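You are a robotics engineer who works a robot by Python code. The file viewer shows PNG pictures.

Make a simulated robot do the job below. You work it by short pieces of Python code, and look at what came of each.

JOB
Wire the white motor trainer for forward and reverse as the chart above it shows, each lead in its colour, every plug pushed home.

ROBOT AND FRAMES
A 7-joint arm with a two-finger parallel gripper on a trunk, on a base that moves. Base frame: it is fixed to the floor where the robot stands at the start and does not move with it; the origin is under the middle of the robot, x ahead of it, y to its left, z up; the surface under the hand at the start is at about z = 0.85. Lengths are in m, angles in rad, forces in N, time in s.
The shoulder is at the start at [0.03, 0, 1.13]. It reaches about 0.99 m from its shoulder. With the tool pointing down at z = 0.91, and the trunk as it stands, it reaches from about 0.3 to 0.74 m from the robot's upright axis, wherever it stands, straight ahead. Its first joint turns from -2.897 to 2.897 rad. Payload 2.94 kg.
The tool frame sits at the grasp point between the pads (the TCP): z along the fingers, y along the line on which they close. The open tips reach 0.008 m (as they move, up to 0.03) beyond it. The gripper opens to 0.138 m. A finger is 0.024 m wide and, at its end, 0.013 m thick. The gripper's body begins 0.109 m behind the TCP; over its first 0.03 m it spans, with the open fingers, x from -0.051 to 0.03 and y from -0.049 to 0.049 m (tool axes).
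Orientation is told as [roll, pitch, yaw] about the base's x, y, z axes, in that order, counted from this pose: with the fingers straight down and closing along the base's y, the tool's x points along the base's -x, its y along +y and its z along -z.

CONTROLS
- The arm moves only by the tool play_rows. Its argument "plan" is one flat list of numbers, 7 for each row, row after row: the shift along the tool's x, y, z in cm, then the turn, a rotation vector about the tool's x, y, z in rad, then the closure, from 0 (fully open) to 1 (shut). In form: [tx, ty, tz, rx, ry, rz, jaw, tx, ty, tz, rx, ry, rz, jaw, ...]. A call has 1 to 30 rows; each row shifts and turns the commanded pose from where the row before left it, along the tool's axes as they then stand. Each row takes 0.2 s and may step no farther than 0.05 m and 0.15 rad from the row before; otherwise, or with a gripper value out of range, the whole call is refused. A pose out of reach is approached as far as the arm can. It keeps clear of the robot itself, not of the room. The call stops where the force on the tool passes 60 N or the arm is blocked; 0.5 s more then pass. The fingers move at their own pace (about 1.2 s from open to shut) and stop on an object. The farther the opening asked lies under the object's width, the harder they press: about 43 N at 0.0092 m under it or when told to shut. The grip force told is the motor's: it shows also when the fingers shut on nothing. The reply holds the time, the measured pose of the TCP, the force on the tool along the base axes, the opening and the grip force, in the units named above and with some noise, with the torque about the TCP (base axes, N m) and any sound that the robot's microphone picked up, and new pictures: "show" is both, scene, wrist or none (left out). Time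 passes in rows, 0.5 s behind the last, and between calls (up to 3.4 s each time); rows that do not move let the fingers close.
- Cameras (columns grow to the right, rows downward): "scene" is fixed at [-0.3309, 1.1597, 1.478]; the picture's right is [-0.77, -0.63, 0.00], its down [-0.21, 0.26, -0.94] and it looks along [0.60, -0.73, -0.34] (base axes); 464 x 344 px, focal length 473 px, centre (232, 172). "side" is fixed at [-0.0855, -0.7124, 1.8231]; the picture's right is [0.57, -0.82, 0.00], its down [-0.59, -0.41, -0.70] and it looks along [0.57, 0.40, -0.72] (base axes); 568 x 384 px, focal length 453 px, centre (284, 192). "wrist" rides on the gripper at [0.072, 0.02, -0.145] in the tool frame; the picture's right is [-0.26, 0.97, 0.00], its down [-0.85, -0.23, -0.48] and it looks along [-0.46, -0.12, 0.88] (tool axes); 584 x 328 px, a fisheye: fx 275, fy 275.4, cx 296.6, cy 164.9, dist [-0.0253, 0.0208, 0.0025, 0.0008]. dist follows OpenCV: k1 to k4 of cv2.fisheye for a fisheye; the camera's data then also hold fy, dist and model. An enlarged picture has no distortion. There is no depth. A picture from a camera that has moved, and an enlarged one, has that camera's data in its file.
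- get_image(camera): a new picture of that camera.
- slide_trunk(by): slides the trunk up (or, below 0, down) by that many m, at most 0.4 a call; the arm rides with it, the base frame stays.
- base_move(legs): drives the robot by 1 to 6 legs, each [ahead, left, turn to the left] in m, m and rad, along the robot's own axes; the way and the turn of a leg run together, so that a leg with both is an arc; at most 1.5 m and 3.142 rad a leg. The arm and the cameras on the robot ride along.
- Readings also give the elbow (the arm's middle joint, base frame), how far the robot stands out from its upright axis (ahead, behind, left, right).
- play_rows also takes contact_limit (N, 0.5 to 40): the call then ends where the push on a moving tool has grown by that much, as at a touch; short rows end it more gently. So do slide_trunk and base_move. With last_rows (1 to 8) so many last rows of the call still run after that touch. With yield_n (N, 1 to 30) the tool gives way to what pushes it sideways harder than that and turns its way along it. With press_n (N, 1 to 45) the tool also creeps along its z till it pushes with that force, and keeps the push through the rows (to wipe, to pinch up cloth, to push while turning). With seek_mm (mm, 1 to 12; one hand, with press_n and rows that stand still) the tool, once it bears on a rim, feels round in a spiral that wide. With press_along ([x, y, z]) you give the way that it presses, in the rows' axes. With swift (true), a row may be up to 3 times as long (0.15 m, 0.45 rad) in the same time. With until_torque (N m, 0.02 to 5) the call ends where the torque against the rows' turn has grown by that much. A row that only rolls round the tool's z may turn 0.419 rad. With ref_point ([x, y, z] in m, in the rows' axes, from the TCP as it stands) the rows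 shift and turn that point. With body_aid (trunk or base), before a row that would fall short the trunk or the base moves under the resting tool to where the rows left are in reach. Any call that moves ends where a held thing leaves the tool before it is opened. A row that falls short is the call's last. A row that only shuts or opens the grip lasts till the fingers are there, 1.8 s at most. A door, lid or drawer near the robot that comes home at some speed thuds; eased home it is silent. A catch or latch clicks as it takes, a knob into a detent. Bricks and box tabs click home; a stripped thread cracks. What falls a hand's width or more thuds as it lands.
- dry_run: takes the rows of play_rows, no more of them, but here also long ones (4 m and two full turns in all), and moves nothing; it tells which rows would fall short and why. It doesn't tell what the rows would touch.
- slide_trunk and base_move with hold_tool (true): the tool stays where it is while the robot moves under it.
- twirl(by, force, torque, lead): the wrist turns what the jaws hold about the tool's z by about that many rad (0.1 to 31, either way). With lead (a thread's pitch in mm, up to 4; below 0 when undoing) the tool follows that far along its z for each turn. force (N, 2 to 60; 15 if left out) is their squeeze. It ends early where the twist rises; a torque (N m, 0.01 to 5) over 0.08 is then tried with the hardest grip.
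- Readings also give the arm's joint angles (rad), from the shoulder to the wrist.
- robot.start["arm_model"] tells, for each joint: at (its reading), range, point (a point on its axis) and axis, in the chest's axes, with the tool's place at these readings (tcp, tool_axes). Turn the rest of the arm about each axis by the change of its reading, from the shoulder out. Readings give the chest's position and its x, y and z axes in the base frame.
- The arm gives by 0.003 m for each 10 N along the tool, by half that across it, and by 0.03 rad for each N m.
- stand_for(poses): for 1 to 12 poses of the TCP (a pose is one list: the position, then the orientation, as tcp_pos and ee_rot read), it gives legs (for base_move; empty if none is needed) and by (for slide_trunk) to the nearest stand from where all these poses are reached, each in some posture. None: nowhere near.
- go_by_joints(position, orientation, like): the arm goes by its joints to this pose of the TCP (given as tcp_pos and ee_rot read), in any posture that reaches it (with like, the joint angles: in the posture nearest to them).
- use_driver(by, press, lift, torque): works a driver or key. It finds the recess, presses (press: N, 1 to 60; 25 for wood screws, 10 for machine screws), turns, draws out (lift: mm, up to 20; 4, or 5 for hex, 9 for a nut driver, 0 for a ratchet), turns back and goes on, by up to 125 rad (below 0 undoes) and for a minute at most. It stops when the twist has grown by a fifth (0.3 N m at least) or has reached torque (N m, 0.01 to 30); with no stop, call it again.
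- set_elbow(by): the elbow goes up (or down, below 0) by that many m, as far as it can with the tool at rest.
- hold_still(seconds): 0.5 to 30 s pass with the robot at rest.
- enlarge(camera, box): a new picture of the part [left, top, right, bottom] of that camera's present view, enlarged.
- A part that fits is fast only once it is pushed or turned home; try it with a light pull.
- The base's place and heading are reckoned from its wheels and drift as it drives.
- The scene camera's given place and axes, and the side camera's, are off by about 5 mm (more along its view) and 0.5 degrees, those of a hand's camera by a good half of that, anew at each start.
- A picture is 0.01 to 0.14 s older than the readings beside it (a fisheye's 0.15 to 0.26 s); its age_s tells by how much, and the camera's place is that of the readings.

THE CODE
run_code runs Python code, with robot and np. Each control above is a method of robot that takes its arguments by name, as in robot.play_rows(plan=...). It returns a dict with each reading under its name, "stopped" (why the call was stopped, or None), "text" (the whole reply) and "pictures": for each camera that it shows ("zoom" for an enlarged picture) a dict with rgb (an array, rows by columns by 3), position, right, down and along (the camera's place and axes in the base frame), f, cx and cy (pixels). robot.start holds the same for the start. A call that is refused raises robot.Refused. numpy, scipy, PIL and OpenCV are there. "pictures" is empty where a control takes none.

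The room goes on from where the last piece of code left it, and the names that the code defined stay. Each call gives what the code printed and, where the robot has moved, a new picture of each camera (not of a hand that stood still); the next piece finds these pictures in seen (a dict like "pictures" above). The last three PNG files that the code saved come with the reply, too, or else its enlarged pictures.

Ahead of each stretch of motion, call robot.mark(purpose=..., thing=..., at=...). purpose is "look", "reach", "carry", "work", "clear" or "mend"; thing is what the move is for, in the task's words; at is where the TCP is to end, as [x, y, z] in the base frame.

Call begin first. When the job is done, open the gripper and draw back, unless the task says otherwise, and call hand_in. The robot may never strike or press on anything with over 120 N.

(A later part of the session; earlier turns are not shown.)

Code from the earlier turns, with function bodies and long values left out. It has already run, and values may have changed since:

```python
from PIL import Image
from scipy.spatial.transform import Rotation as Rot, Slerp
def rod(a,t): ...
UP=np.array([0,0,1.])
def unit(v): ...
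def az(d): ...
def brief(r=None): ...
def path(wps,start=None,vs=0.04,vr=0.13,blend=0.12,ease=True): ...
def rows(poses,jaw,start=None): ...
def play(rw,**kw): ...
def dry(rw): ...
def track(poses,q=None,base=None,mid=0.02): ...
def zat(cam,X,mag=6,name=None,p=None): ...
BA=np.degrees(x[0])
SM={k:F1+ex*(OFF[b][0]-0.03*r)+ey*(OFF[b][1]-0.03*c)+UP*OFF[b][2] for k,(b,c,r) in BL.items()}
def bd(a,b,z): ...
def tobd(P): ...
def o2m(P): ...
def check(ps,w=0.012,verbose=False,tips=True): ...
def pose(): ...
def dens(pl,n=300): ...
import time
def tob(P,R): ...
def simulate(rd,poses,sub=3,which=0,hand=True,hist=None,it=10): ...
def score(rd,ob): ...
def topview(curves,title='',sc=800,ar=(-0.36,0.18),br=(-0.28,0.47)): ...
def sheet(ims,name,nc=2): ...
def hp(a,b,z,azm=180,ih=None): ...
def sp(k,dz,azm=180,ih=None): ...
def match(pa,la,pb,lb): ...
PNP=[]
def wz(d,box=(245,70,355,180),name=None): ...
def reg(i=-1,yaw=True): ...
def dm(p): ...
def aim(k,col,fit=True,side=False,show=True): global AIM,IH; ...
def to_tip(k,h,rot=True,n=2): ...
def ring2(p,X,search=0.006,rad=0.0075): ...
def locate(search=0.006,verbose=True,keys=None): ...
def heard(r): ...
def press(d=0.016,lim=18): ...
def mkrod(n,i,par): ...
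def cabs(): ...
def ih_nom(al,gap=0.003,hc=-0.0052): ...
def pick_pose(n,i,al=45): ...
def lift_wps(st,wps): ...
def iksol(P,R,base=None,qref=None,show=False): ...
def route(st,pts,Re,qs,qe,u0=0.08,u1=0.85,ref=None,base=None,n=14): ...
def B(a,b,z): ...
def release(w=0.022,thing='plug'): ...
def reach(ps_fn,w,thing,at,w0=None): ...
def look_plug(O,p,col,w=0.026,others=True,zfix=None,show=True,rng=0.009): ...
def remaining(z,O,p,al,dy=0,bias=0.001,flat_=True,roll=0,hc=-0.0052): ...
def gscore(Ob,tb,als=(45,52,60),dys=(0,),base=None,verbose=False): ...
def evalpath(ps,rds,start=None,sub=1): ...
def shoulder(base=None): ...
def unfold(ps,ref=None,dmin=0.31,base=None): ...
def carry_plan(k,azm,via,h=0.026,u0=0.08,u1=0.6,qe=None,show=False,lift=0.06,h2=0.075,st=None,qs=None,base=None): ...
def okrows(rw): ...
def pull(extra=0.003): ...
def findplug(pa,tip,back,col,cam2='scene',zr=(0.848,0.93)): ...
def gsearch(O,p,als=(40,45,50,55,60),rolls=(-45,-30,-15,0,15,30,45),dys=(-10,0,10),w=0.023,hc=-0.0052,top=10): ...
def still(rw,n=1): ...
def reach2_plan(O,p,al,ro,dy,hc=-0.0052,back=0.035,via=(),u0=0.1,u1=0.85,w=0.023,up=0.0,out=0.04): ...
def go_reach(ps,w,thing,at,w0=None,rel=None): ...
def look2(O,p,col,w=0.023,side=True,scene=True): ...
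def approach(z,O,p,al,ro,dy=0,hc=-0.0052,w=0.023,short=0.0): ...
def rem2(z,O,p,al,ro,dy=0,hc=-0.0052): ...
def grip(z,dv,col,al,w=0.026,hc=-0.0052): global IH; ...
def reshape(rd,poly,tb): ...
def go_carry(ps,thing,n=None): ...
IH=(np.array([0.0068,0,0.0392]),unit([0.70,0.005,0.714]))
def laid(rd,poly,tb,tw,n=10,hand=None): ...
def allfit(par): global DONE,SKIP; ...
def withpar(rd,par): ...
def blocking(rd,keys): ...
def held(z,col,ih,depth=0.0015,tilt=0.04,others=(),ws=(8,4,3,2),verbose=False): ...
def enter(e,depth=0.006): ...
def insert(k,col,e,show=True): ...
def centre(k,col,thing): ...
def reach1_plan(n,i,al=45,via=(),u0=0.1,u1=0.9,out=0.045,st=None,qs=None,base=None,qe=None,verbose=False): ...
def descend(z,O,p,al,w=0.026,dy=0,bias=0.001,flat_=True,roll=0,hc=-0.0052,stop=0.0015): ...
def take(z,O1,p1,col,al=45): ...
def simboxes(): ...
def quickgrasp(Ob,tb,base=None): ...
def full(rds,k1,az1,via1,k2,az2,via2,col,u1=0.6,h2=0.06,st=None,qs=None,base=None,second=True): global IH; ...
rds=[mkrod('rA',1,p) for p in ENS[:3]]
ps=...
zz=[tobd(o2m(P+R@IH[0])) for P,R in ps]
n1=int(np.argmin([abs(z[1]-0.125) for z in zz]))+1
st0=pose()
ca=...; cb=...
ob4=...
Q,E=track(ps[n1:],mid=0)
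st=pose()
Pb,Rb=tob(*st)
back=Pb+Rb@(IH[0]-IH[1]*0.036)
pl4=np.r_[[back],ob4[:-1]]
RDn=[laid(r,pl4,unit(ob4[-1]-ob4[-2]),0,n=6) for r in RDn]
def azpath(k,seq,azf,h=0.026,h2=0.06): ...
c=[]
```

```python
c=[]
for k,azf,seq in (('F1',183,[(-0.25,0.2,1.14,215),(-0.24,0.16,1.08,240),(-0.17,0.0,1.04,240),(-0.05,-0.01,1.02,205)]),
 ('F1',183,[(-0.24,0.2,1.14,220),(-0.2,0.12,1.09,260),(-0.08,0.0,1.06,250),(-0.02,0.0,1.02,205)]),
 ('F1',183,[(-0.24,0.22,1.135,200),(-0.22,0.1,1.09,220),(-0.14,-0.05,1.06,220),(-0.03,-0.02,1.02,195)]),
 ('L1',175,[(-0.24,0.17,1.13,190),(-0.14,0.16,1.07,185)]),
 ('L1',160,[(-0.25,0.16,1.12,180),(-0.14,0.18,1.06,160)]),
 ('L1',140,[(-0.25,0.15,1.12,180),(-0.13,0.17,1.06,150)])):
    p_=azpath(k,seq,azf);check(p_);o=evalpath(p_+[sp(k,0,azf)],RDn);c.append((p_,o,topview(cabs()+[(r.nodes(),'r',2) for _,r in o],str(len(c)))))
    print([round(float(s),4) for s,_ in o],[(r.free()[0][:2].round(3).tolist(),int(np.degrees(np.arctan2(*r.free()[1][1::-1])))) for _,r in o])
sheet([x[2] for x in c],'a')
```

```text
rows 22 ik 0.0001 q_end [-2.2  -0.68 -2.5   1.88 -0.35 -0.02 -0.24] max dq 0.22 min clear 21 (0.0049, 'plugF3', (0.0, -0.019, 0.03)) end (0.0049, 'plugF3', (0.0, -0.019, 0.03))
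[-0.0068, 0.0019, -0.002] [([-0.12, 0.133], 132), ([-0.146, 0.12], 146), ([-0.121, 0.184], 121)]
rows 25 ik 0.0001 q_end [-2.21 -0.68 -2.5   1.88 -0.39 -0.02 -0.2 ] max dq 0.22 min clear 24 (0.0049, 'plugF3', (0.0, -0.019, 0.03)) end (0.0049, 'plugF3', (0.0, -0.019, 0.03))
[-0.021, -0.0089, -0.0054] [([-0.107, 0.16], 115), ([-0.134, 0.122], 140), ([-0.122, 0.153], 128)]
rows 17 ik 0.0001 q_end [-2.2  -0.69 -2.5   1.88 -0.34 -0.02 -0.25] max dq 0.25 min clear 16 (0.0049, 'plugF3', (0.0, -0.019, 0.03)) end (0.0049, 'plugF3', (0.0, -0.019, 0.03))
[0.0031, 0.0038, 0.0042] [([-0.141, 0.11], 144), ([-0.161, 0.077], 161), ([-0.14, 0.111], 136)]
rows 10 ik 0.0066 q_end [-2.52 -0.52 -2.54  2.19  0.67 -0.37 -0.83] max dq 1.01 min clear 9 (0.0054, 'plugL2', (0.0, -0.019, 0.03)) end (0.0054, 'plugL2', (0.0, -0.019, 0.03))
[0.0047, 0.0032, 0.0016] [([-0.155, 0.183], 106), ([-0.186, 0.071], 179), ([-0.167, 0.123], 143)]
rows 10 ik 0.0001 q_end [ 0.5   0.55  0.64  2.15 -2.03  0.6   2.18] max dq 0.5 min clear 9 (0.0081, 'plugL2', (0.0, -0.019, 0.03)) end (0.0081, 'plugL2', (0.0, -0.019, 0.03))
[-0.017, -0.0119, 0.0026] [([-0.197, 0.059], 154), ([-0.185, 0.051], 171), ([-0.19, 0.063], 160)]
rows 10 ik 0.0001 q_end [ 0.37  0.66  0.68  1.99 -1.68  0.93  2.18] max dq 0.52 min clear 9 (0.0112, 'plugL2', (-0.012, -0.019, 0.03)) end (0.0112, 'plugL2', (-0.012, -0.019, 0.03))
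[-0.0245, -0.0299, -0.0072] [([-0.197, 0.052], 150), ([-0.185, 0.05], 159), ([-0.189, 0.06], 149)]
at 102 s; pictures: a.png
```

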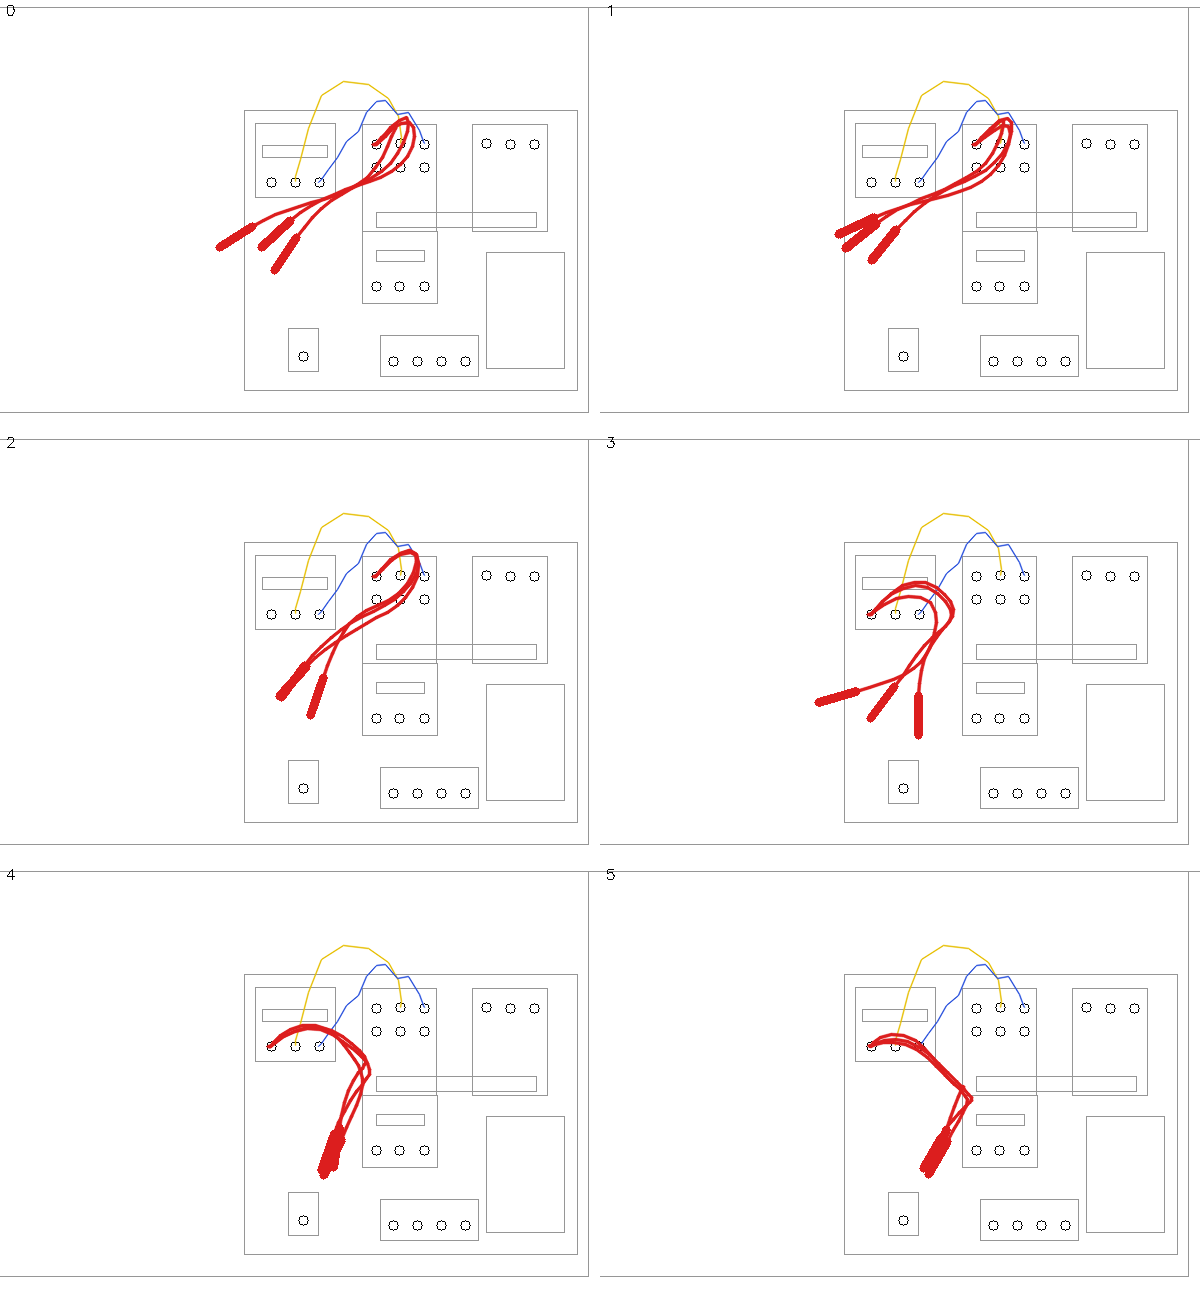

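```python
def morph(rd,poly,tb,n=4,hand=None,hold=True):
    rd=rd.copy();from scipy.interpolate import splprep,splev
    tck,_=splprep(np.array(poly,float).T,s=len(poly)*4e-6);c=dens(np.array(splev(np.linspace(0,1,300),tck)).T,rd.N+1);T=np.r_[np.diff(c,axis=0),[tb]];T/=np.linalg.norm(T,axis=1)[:,None]
    for s in (0.25,0.33,0.5,1):
        for i,t in enumerate(T):
            a=rd.R[i+1][:,0];rd.R[i+1]=Rot.from_rotvec(s*unit(np.cross(a,t)+1e-12)*np.arccos(np.clip(a@t,-1,1))).as_matrix()@rd.R[i+1]
    Re=rd.R[-1].copy()
    for k in range(n): rd.step(rd.x0,rd.R[0].copy(),hand,end=(np.array(poly[-1]),Re) if hold else None,it=8)
    return rd
RDo=[]
for rd in rds:
    r=rd.copy();r.dt=0.2;simulate(r,[st0]+ps[:n1]+[ps[n1-1]]*4,sub=1,it=9);RDo.append(morph(r,pl4,unit(ob4[-1]-ob4[-2])));print(score(RDo[-1],ob4).round(4))
def under(rd,k,azf):
    """least distance of the low cable from the strip under the fingers"""
    c=dens(rd.nodes(),150)[12:];s=tobd(SM[k]);u=az(azf);v=np.cross(UP,u);d=c-s;x=d@u;y=d@v
    return float(np.min(np.linalg.norm(np.c_[np.maximum(0,np.maximum(-0.008-x,x-0.025)),np.maximum(0,np.abs(y)-0.02),np.maximum(0,d[:,2]-0.03)],axis=1)))
def rate(p_,k,azf,RDs):
    out=[]
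    for rd in RDs:
        r=rd.copy();r.dt=0.2;simulate(r,[pose()]+p_+[sp(k,0,azf)]*3,sub=1,it=8);g=quickgrasp(*r.free());out.append((g[0]+min(0,under(r,k,azf)-0.006),r,g[1]))
    return out
SR=[];t=time.time();rng=np.random.default_rng(2)
while time.time()-t<80:
    if rng.random()<0.5: k='F1';azf=rng.uniform(150,186);seq=[(rng.uniform(-0.26,-0.19),rng.uniform(0.14,0.22),rng.uniform(1.11,1.15),rng.uniform(165,215)),(rng.uniform(-0.2,-0.06),rng.uniform(0.0,0.14),rng.uniform(1.03,1.1),rng.uniform(160,220))]
    else: k='L1';azf=rng.uniform(100,180);seq=[(rng.uniform(-0.25,-0.17),rng.uniform(0.14,0.3),rng.uniform(1.11,1.15),(azf+177)/2),(rng.uniform(-0.16,-0.05),rng.uniform(0.12,0.25),rng.uniform(1.0,1.08),azf)]
    p_=azpath(k,seq,azf);o=rate(p_,k,azf,RDo[1:2])
    if o[0][0]>0.008: o=rate(p_,k,azf,RDo[:1])+o+rate(p_,k,azf,RDo[2:]);SR.append((np.mean([x[0] for x in o])+min(x[0] for x in o),k,azf,seq,p_,o))
SR.sort(key=lambda x:-x[0]);print(len(SR))
for s,k,azf,seq,p_,o in SR[:6]: print(round(s,4),k,round(azf),np.round(seq,3).tolist(),len(p_),[(round(x[0],4),x[2]) for x in o])
sheet([topview(cabs()+[(x[1].nodes(),'r',2) for x in s[5]],str(i)) for i,s in enumerate(SR[:6])],'a')
```

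```text
0.0136
0.0116
0.0127
4
0.019 F1 159 [[-0.233, 0.165, 1.128, 176.078], [-0.177, 0.053, 1.042, 180.596]] 12 [(0.0072, 52), (0.0132, 45), (0.015, 45)]
0.015 F1 153 [[-0.244, 0.183, 1.119, 196.79], [-0.142, 0.064, 1.044, 207.191]] 15 [(0.0073, 45), (0.0129, 45), (0.0062, 52)]
0.0131 F1 155 [[-0.257, 0.19, 1.13, 177.178], [-0.126, 0.059, 1.076, 215.96]] 16 [(0.0062, 52), (0.0082, 52), (0.0062, 52)]
0.0034 F1 154 [[-0.197, 0.141, 1.12, 188.655], [-0.159, 0.077, 1.042, 206.691]] 13 [(-0.0008, 45), (0.0087, 45), (0.0046, 45)]
at 102 s; pictures: a.png
```

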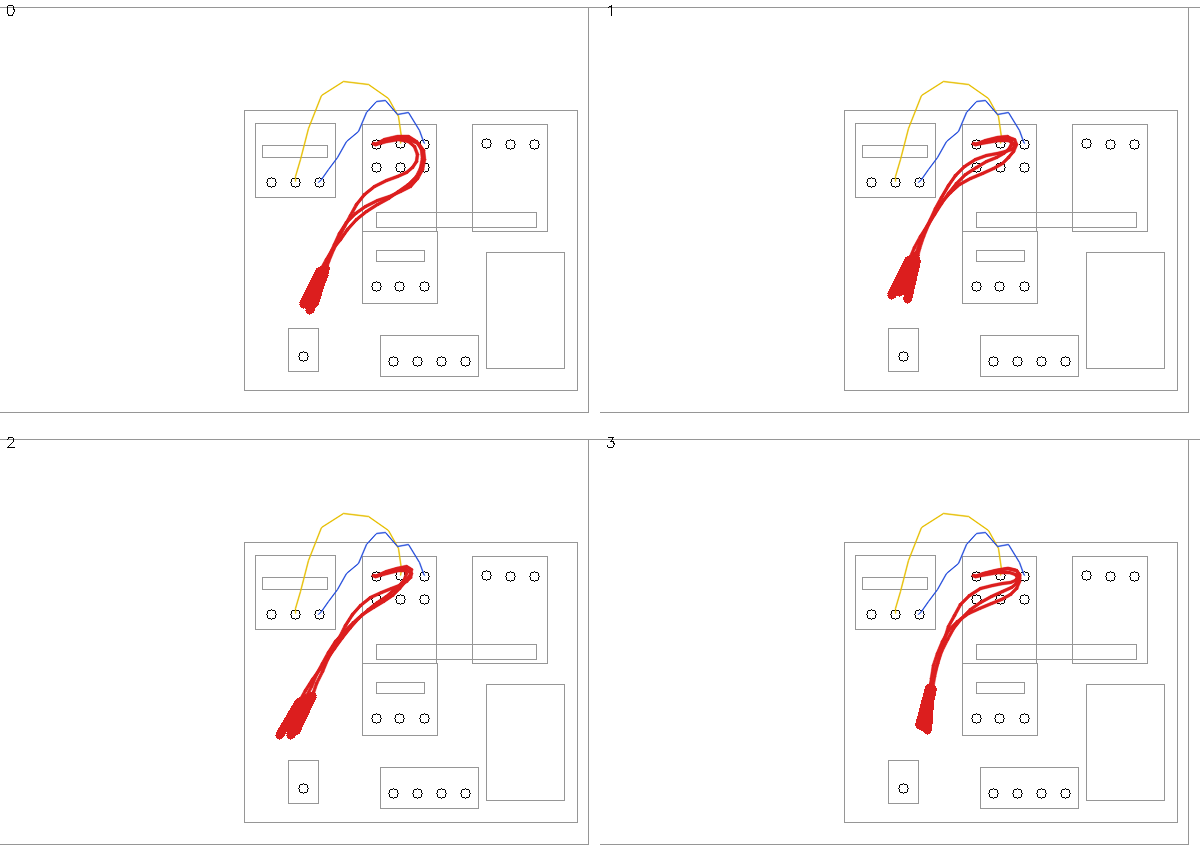

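```python
def hpt(a,b,z,azm,taz=0,tilt=0):
    P,R=hp(a,b,z,azm);c=P+R@IH[0];Q=rod(unit(np.cross(UP,dm(az(taz+BA)))),np.radians(tilt));return c+Q@(P-c),Q@R
def azpath(k,seq,azf,h=0.026,h2=0.06,st=None,base=None):
    w=[hpt(*s) for s in seq]+[sp(k,h2,azf),sp(k,h,azf)];w=path(w,vs=0.02,vr=0.06,start=st);return path(unfold(w,IH[0],base=base),blend=0.03,start=st)
c=[]
for azf,seq in ((183,[(-0.24,0.15,1.15,190,90,45),(-0.2,0.08,1.10,195,100,45),(-0.06,0.01,1.03,190,110,30)]),
 (183,[(-0.24,0.13,1.16,190,80,55),(-0.19,0.05,1.10,195,90,55),(-0.05,0.0,1.02,190,100,35)]),
 (183,[(-0.23,0.12,1.16,190,70,40),(-0.17,0.05,1.10,195,80,40),(-0.04,0.0,1.02,190,90,25)]),
 (183,[(-0.22,0.1,1.17,190,90,60),(-0.18,0.04,1.10,195,100,60),(-0.04,0.0,1.02,190,110,30)])):
    p_=azpath('F1',seq,azf);check(p_);o=rate(p_,'F1',azf,RDo);c.append((p_,o,topview(cabs()+[(x[1].nodes(),'r',2) for x in o],str(len(c)))));print([(round(x[0],4),x[2],x[1].free()[0][:2].round(3).tolist()) for x in o])
sheet([x[2] for x in c],'a')
```

```text
rows 19 ik 0.0016 q_end [ 0.95  0.69  0.66  1.88 -2.79  0.02  2.19] max dq 0.82 min clear 18 (0.0049, 'plugF3', (0.0, -0.019, 0.03)) end (0.0049, 'plugF3', (0.0, -0.019, 0.03))
[(0.0086, 52, [-0.162, 0.132]), (0.0015, 45, [-0.154, 0.187]), (0.015, 45, [-0.175, 0.131])]
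rows 21 ik 0.0001 q_end [ 0.95  0.69  0.66  1.88 -2.86  0.02  2.26] max dq 0.4 min clear 20 (0.0049, 'plugF3', (0.0, -0.019, 0.03)) end (0.0049, 'plugF3', (0.0, -0.019, 0.03))
[(0.015, 45, [-0.172, 0.116]), (0.0073, 45, [-0.17, 0.187]), (0.015, 45, [-0.176, 0.121])]
rows 18 ik 0.0001 q_end [ 0.93  0.68  0.63  1.88 -0.55 -0.02 -0.04] max dq 0.28 min clear 17 (0.0049, 'plugF3', (0.0, -0.019, 0.03)) end (0.0049, 'plugF3', (0.0, -0.019, 0.03))
[(0.0042, 52, [-0.157, 0.097]), (0.0056, 45, [-0.161, 0.121]), (0.0128, 45, [-0.162, 0.103])]
rows 21 ik 0.0001 q_end [ 0.95  0.69  0.66  1.88 -2.79  0.02  2.19] max dq 0.47 min clear 20 (0.0049, 'plugF3', (0.0, -0.019, 0.03)) end (0.0049, 'plugF3', (0.0, -0.019, 0.03))
[(0.0122, 52, [-0.174, 0.106]), (0.015, 45, [-0.175, 0.125]), (0.015, 45, [-0.171, 0.1])]
at 102 s; pictures: a.png
```

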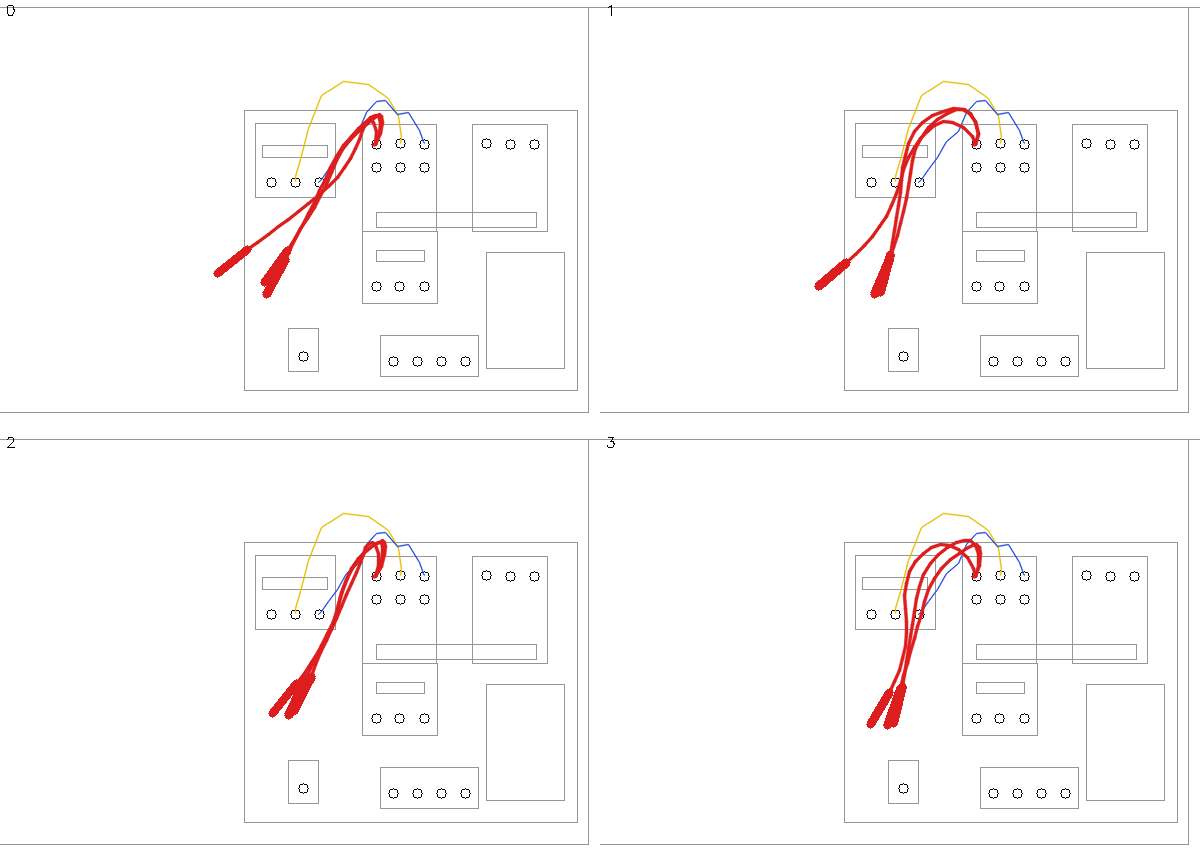

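```python
c=[]
for azf,seq in ((166,[(-0.22,0.1,1.17,180,75,55),(-0.18,0.04,1.10,180,85,55),(-0.04,0.0,1.02,172,90,28)]),
 (160,[(-0.22,0.11,1.17,178,70,55),(-0.18,0.05,1.10,175,80,55),(-0.04,0.0,1.02,165,85,28)]),
 (170,[(-0.23,0.11,1.165,180,70,50),(-0.19,0.05,1.095,180,80,50),(-0.045,0.0,1.02,174,85,28)])):
    p_=azpath('F1',seq,azf);check(p_+[sp('F1',0,azf)]);o=rate(p_,'F1',azf,RDo);c.append((p_,o,topview(cabs()+[(x[1].nodes(),'r',2) for x in o],str(len(c)))));print([(round(x[0],4),x[2],x[1].free()[0][:2].round(3).tolist()) for x in o]);dry(rows(p_,1))
sheet([x[2] for x in c],'a');print(track(c[0][0],mid=0)[0].round(2))
```

```text
rows 21 ik 0.0 q_end [ 0.72  0.68  0.52  1.94 -2.37  0.3   2.13] max dq 0.23 min clear 20 (0.0029, 'fwd', (0.012, 0.006, 0.03)) end (0.0029, 'fwd', (0.012, 0.006, 0.03))
[(0.0068, 52, [-0.152, 0.091]), (0.0082, 45, [-0.16, 0.108]), (0.0124, 45, [-0.153, 0.092])]
every row is in reach
rows 21 ik 0.0 q_end [ 0.58  0.65  0.4   1.94 -2.26  0.34  2.19] max dq 0.23 min clear 20 (0.0029, 'fwd', (0.012, 0.006, 0.03)) end (0.0029, 'fwd', (0.012, 0.006, 0.03))
[(0.0078, 52, [-0.149, 0.098]), (0.008, 45, [-0.159, 0.122]), (0.0122, 52, [-0.149, 0.098])]
every row is in reach
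rows 20 ik 0.0001 q_end [ 0.81  0.7   0.6   1.94 -2.42  0.27  2.06] max dq 0.24 min clear 19 (0.0029, 'fwd', (0.012, 0.006, 0.03)) end (0.0029, 'fwd', (0.012, 0.006, 0.03))
[(0.0082, 52, [-0.159, 0.095]), (0.0061, 45, [-0.167, 0.11]), (0.015, 45, [-0.164, 0.096])]
every row is in reach
[[-0.37 -0.51 -0.52  2.38 -0.18  0.52 -0.05]
 [-0.27 -0.46 -0.36  2.36 -0.28  0.54  0.03]
 [-0.17 -0.43 -0.21  2.35 -0.39  0.58  0.13]
 [-0.1  -0.4  -0.07  2.33 -0.52  0.62  0.23]
 [-0.04 -0.37  0.06  2.31 -0.65  0.68  0.32]
 [ 0.   -0.33  0.17  2.3  -0.78  0.75  0.41]
 [ 0.03 -0.29  0.26  2.29 -0.9   0.83  0.49]
 [ 0.04 -0.24  0.34  2.28 -1.01  0.92  0.56]
 [ 0.07 -0.17  0.38  2.32 -1.18  0.93  0.68]
 [ 0.12 -0.11  0.36  2.39 -1.4   0.85  0.88]
 [ 0.16 -0.03  0.33  2.43 -1.63  0.79  1.1 ]
 [ 0.21  0.07  0.28  2.38 -1.78  0.72  1.28]
 [ 0.25  0.15  0.25  2.31 -1.89  0.64  1.43]
 [ 0.29  0.25  0.23  2.23 -2.    0.56  1.59]
 [ 0.34  0.33  0.23  2.15 -2.09  0.48  1.72]
 [ 0.39  0.38  0.24  2.08 -2.11  0.38  1.8 ]
 [ 0.44  0.42  0.25  2.03 -2.1   0.29  1.87]
 [ 0.5   0.46  0.28  1.98 -2.11  0.2   1.93]
 [ 0.61  0.54  0.38  1.94 -2.21  0.18  2.05]
 [ 0.67  0.6   0.46  1.94 -2.29  0.23  2.09]]
at 102 s; pictures: scene, wrist, side, a.png
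```

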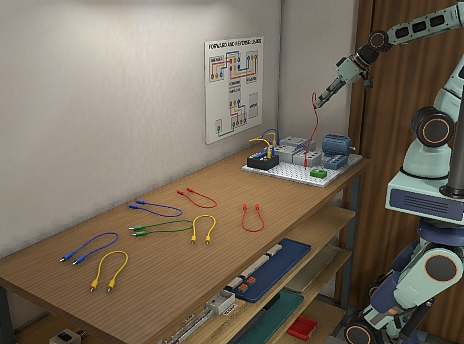

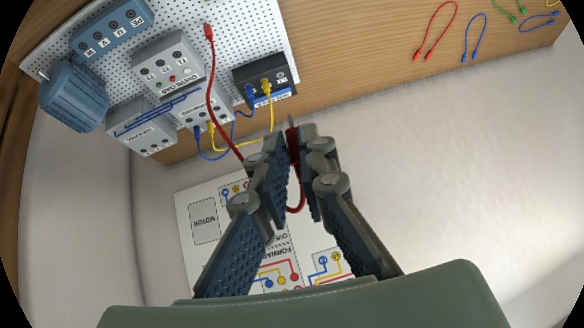

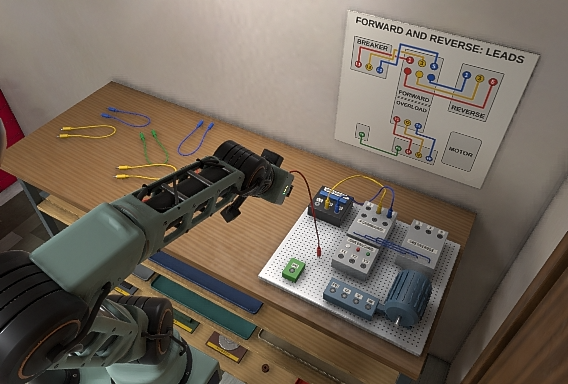

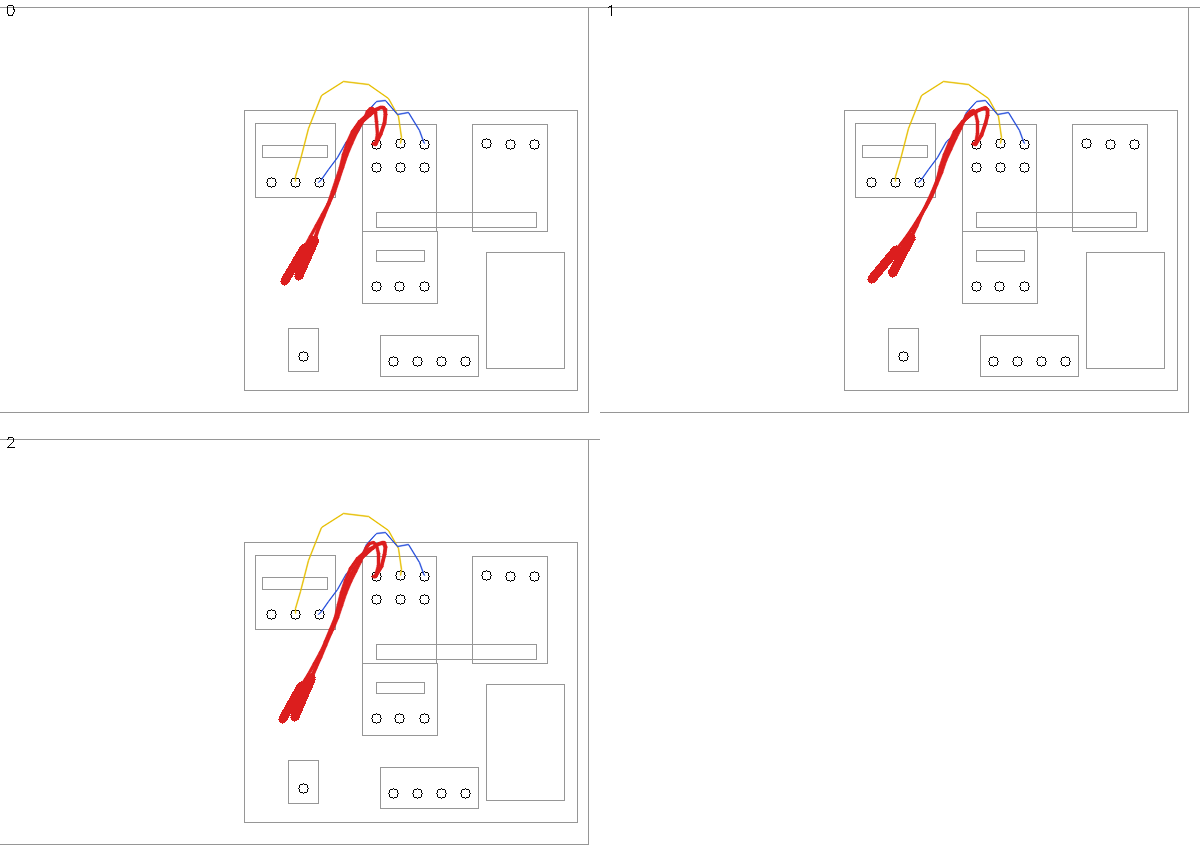

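```python
ps=azpath('F1',[(-0.24,0.11,1.165,180,72,55),(-0.205,0.05,1.095,180,82,55),(-0.045,0.0,1.02,172,88,28)],165);check(ps)
zz=[tobd(o2m(P+R@IH[0])) for P,R in ps];n1=int(np.argmin([abs(z[0]+0.19) for z in zz]))+1;print(n1,zz[n1-1]);st0=pose()
if go_carry(ps,'red lead, first plug to FORWARD 1',n1):
    X=bd(-0.15,0.1,0.98);ca=zat('scene',X,mag=3.5,name='a');cb=zat('side',X,mag=3,name='b')
```

```text
rows 20 ik 0.0 q_end [ 0.65  0.6   0.44  1.94 -2.26  0.24  2.1 ] max dq 0.2 min clear 19 (0.0068, 'plugF3', (0.0, -0.019, 0.03)) end (0.0068, 'plugF3', (0.0, -0.019, 0.03))
11 [-0.1917  0.0481  1.0911]
t 105.4 tcp [ 0.519  -0.3654  1.1172] rot [-0.989 -0.338  0.634] F [0.1, 0.8, 0.2] w 0.012 gf 42.2 
 q [-0.684, -0.033, -0.482, 2.419, -1.527, 0.845, 1.049] stop None
at 106 s; pictures: scene, wrist, side, a.png, b.png
```

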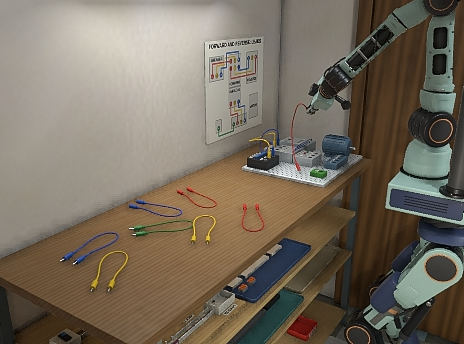

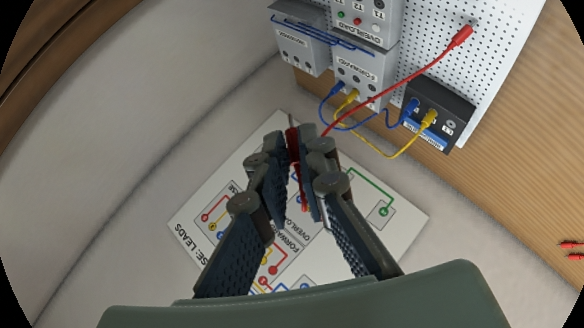

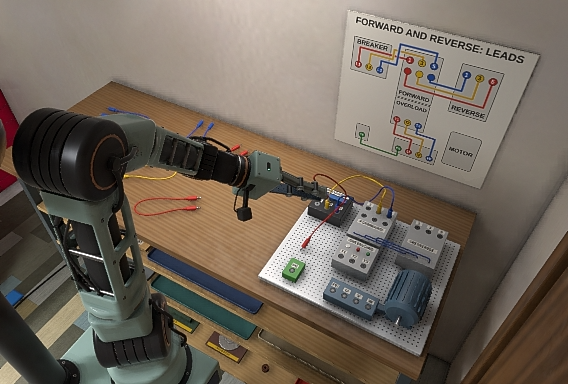

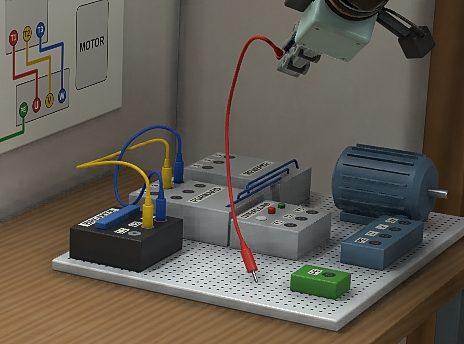

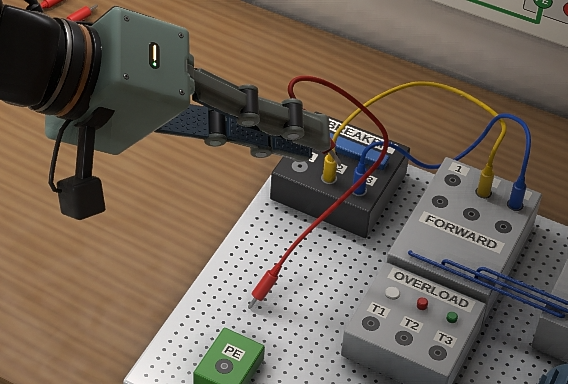

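```python
rw=rows(ps,1,st0)[n1:];r=dry(rw);check(ps[n1:])
if 'every row' in r['text']:
    play(still(rw));brief();e=aim('F1','r');X=bd(-0.08,0.05,0.92);ca=zat('scene',X,mag=5);cb=zat('side',X,mag=3.5);Image.fromarray(np.hstack([ca['rgb'],cb['rgb'][20:364]])).save('c.png')
```

```text
every row is in reach
rows 9 ik 0.0001 q_end [ 0.47  0.56  0.21  1.94 -2.6   0.16  2.52] max dq 0.29 min clear 8 (0.0068, 'plugF3', (0.0, -0.019, 0.03)) end (0.0068, 'plugF3', (0.0, -0.019, 0.03))
t 107.8 tcp [ 0.7075 -0.4175  0.9696] rot [-0.019 -0.787 -0.15 ] F [-0.7, 0.3, -0.6] w 0.012 gf 43.5 
 q [0.565, 0.572, 0.321, 1.948, -2.449, 0.194, 2.32] stop None
sockets 7 G1 F1 G3 G5 R1 R3 R5 adj [ 0.003   0.0012  0.0003 -0.0017  0.0008 -0.0031] rms px 0.11
plug [ 0.7325 -0.424   0.9364] [ 0.0058 -0.0292 -0.9996] n [85, 11] med 0.07 {}
IH (array([0.0058, 0.0004, 0.0392]), array([ 0.7011, -0.0139,  0.7129])) tip-socket mm [-1.7 -1.8 16.8] axis [ 0.003 -0.03  -1.   ]
at 108 s; pictures: scene, wrist, side, a.png, b.png, c.png
```

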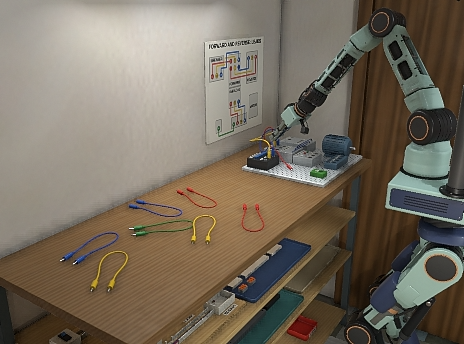

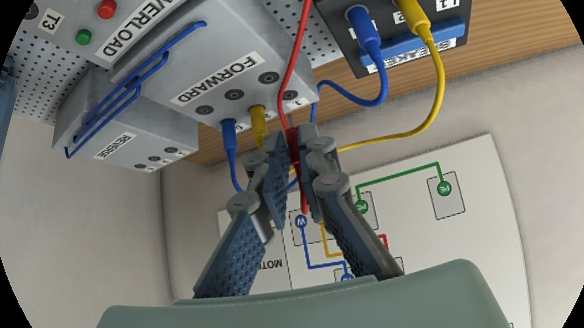

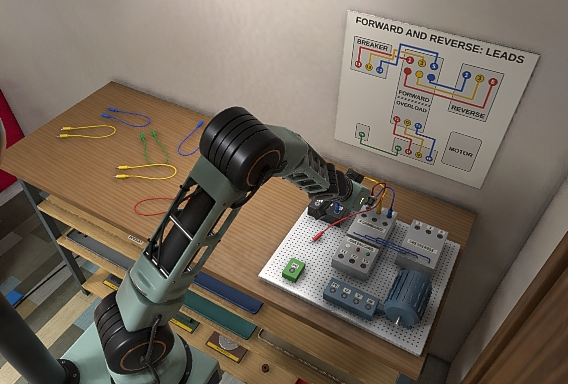

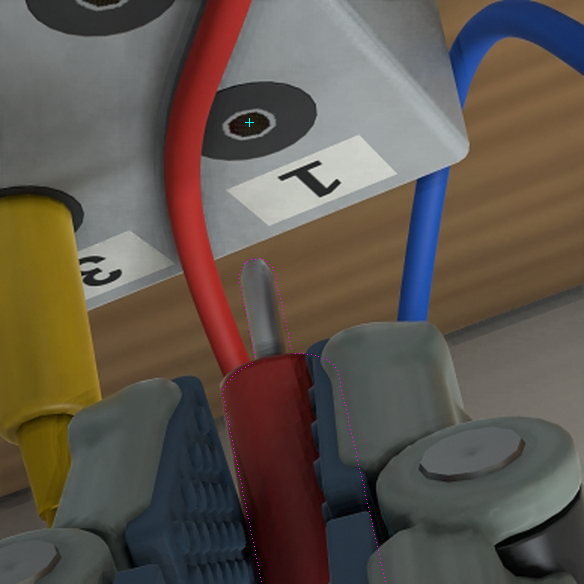

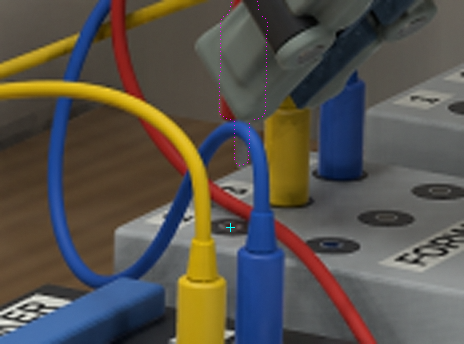

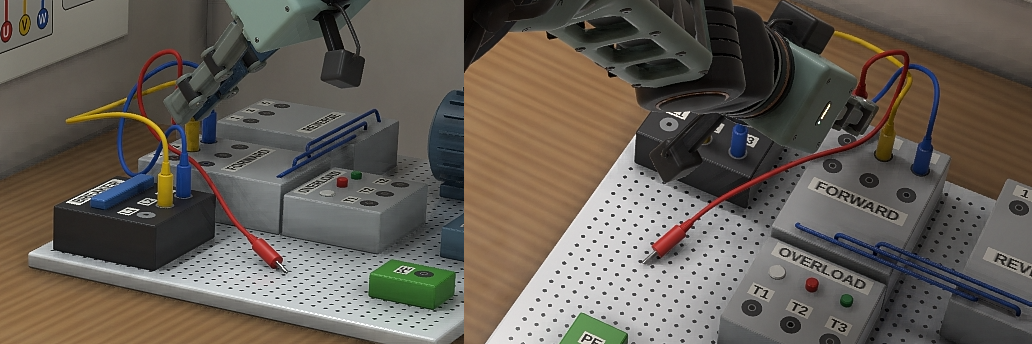

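```python
X=bd(-0.05,0.03,0.925);ca=zat('scene',X,mag=7,name='a');cb=zat('side',X,mag=5,name='b');cw=wz(PNP[-1][1],(200,0,400,200),'c')
```

```text
at 108 s; pictures: a.png, b.png, c.png
```

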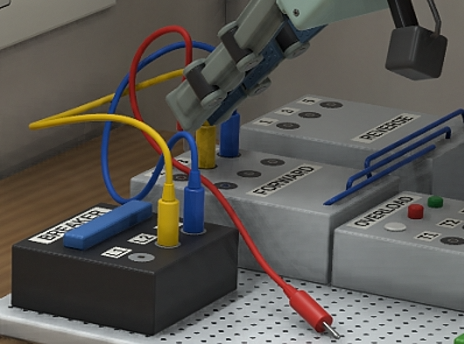

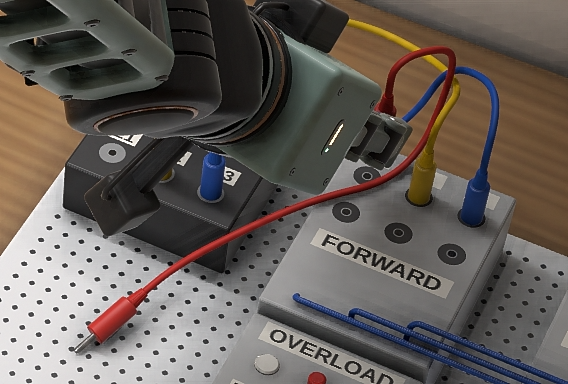

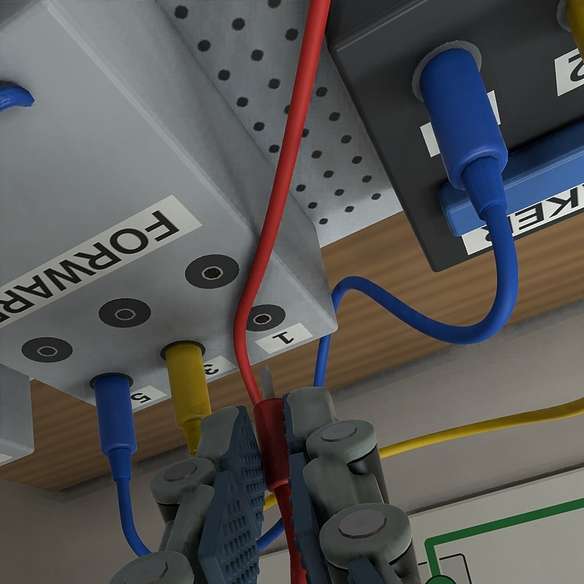

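```python
ob5=match(cb,[(388,92),(393,70),(410,56),(435,49),(451,56),(448,80),(438,110),(422,145),(398,172),(365,186),(320,199),(270,217),(220,242),(175,268),(145,291),(77,351)],ca,[(190,65),(189,42),(178,30),(160,33),(143,50),(133,80),(138,115),(160,147),(190,170),(212,187),(232,215),(252,248),(272,275),(287,288),(337,337)]);print(ob5.round(3))
reg(yaw=False);st=pose();Pb,Rb=tob(*st);back=Pb+Rb@(IH[0]-IH[1]*0.036);pl5=np.r_[[back],ob5[1:-1]]
RD5=[]
for rd in RDo:
    r=rd.copy();simulate(r,[st0]+ps+[st]*2,sub=1,it=8);RD5.append(morph(r,pl5,unit(ob5[-1]-ob5[-2]),n=6,hand=(Pb,Rb)));print(score(RD5[-1],ob5).round(4),score(r,ob5).round(4))
c=[]
for azf,seq in ((185,[(0.0,0.04,0.945,175),(-0.005,0.035,0.93,185)]),(185,[(-0.005,0.035,0.95,180,90,30),(0,0.02,0.935,185,90,20)]),(185,[(-0.01,0.05,0.97,185,100,45),(-0.005,0.02,0.945,190,100,35)]),(170,[(-0.005,0.035,0.95,170,80,35),(0,0.01,0.935,170,80,25)]),(188,[(0,0.0,0.95,195,100,45),(0,0.0,0.935,195,100,35)]),(188,[(-0.02,0.06,0.98,200,110,30),(-0.02,0.03,0.95,205,110,25)])):
    p_=azpath('F1',seq,azf,h=0.022,h2=0.027);check(p_);o=rate(p_,'F1',azf,RD5);c.append((p_,o,topview(cabs()+[(x[1].nodes(),'r',2) for x in o],str(len(c)))));print([(round(x[0],4),round(under(x[1],'F1',azf),4)) for x in o])
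sheet([x[2] for x in c],'a')
```

```text
[[-0.002 -0.003  0.975]
 [-0.001 -0.002  0.99 ]
 [ 0.009 -0.007  0.994]
 [ 0.026 -0.016  0.988]
 [ 0.041 -0.021  0.974]
 [ 0.046 -0.022  0.951]
 [ 0.041 -0.021  0.932]
 [ 0.027 -0.02   0.917]
 [ 0.008 -0.014  0.91 ]
 [-0.01  -0.002  0.908]
 [-0.03   0.015  0.908]
 [-0.051  0.035  0.903]
 [-0.073  0.053  0.894]
 [-0.095  0.069  0.885]
 [-0.112  0.078  0.879]
 [-0.155  0.097  0.863]]
M2O 0.003 [-0.0015  0.0017 -0.0004]
0.0033 0.0215
0.0035 0.0236
0.0031 0.0211
rows 5 ik 0.0001 q_end [ 1.    0.74  0.7   1.85 -2.84 -0.03  2.19] max dq 0.15 min clear 4 (0.0039, 'plugF3', (0.0, -0.019, 0.025)) end (0.0039, 'plugF3', (0.0, -0.019, 0.025))
[(0.0088, 0.0026), (0.0003, 0.0045), (0.0057, 0.0027)]
rows 9 ik 0.0001 q_end [ 1.    0.74  0.7   1.85 -2.86 -0.03  2.21] max dq 0.23 min clear 8 (0.0039, 'plugF3', (0.0, -0.019, 0.025)) end (0.0039, 'plugF3', (0.0, -0.019, 0.025))
[(0.0055, 0.0026), (0.0006, 0.0053), (0.0069, 0.0039)]
rows 14 ik 0.0001 q_end [ 1.    0.74  0.7   1.85 -2.86 -0.03  2.21] max dq 0.17 min clear 13 (0.0039, 'plugF3', (0.0, -0.019, 0.025)) end (0.0039, 'plugF3', (0.0, -0.019, 0.025))
[(-0.0007, 0.0037), (-0.0056, 0.0127), (-0.003, 0.0047)]
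rows 10 ik 0.0001 q_end [ 0.7   0.62  0.44  1.93 -2.66  0.14  2.39] max dq 0.23 min clear 9 (0.0052, 'plugF3', (0.0, -0.019, 0.03)) end (0.0052, 'plugF3', (0.0, -0.019, 0.03))
[(0.0039, 0.0009), (-0.0036, 0.0053), (0.0041, 0.0)]
rows 14 ik 0.0001 q_end [ 1.03  0.76  0.73  1.83 -2.84 -0.08  2.12] max dq 0.15 min clear 13 (0.0037, 'plugF3', (0.0, -0.019, 0.025)) end (0.0037, 'plugF3', (0.0, -0.019, 0.025))
[(0.0045, 0.0065), (0.0021, 0.0134), (0.0068, 0.0038)]
rows 12 ik 0.0001 q_end [ 1.02  0.75  0.71  1.83 -2.69 -0.08  1.98] max dq 0.21 min clear 11 (0.0037, 'plugF3', (0.0, -0.019, 0.025)) end (0.0037, 'plugF3', (0.0, -0.019, 0.025))
[(-0.0038, 0.0029), (0.0018, 0.0086), (-0.0023, 0.0035)]
at 108 s; pictures: a.png
```

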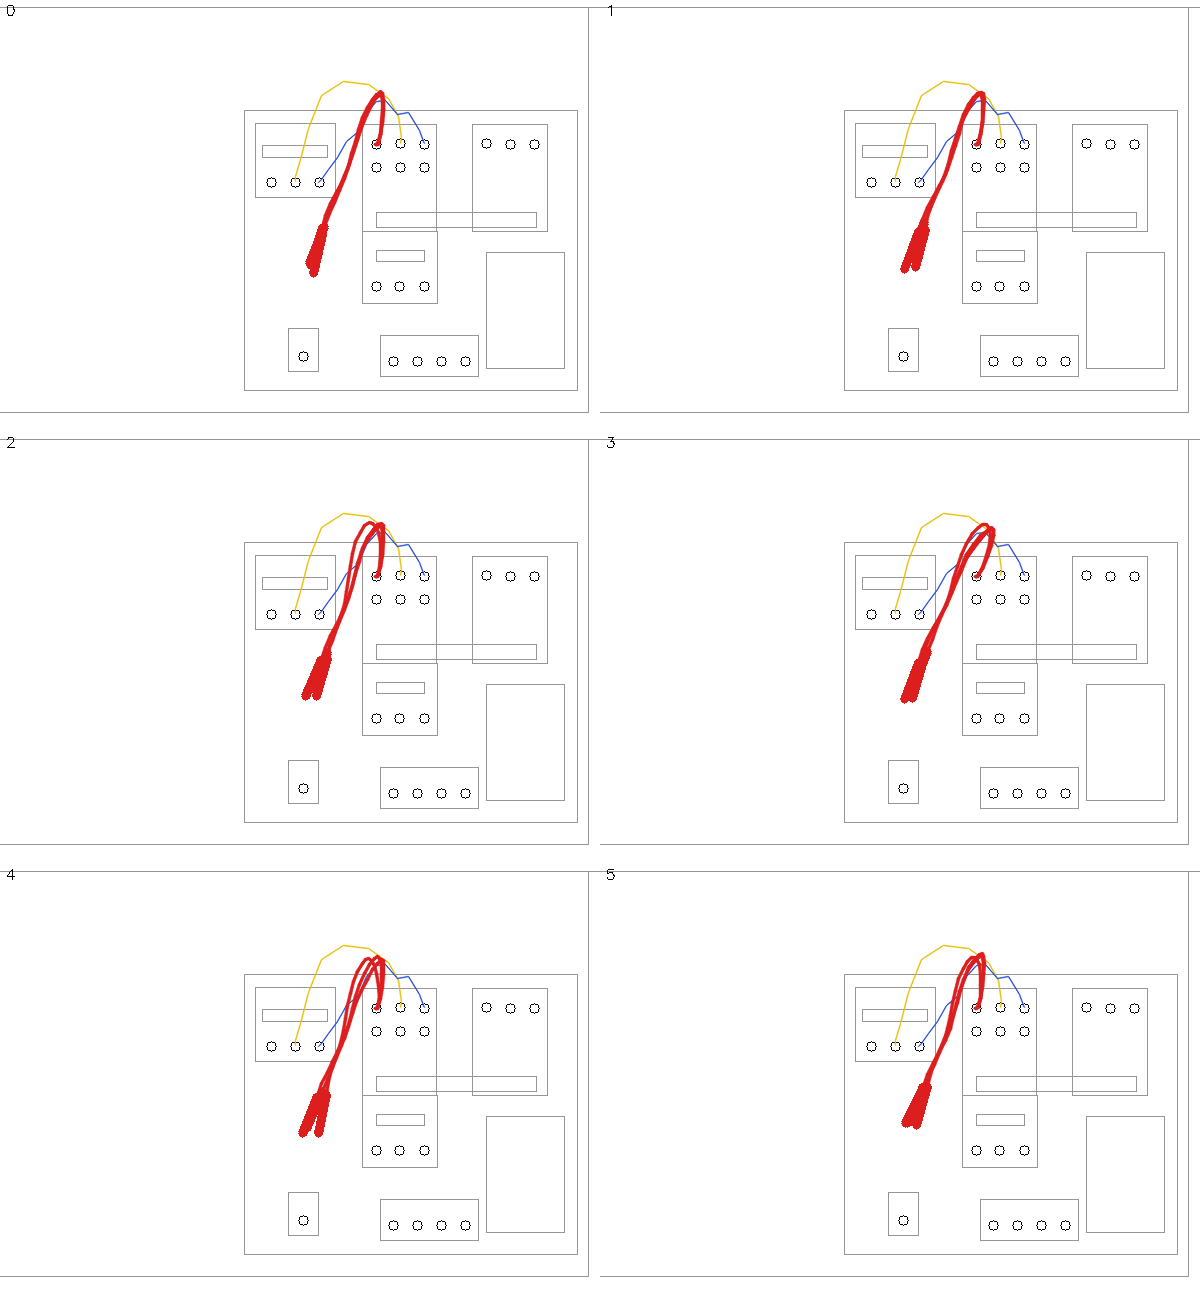

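```python
p_=path([hpt(-0.002,0.035,0.94,170),hpt(-0.003,0.036,0.928,170)],vs=0.015);check(p_)
robot.mark(purpose='mend',thing='red lead, cable lying over FORWARD 1',at=list(map(float,p_[-1][0])))
play(still(rows(p_,1)));brief()
X=bd(-0.05,0.03,0.925);ca=zat('scene',X,mag=7,name='a');cb=zat('side',X,mag=5,name='b');d=locate();cw=wz(d,(200,0,400,200),'c')
```

```text
rows 5 ik 0.0001 q_end [ 0.64  0.59  0.44  1.98 -2.53  0.2   2.33] max dq 0.03 min clear 0 (0.0124, 'plugF3', (0.0, -0.019, 0.03)) end (0.0173, 'plugL3', (0.014, 0.021, 0.002))
t 109.2 tcp [ 0.7025 -0.3797  0.9595] rot [ 0.028 -0.781 -0.105] F [-0.6, -0.2, -0.2] w 0.012 gf 42.8 
 q [0.637, 0.597, 0.452, 1.977, -2.506, 0.211, 2.318] stop None
sockets 8 G1 F1 G3 L1 G5 R1 R3 R5 adj [ 0.0002 -0.0011 -0.0017  0.0002  0.0001 -0.0013] rms px 0.15
at 110 s; pictures: scene, wrist, side, a.png, b.png, c.png
```

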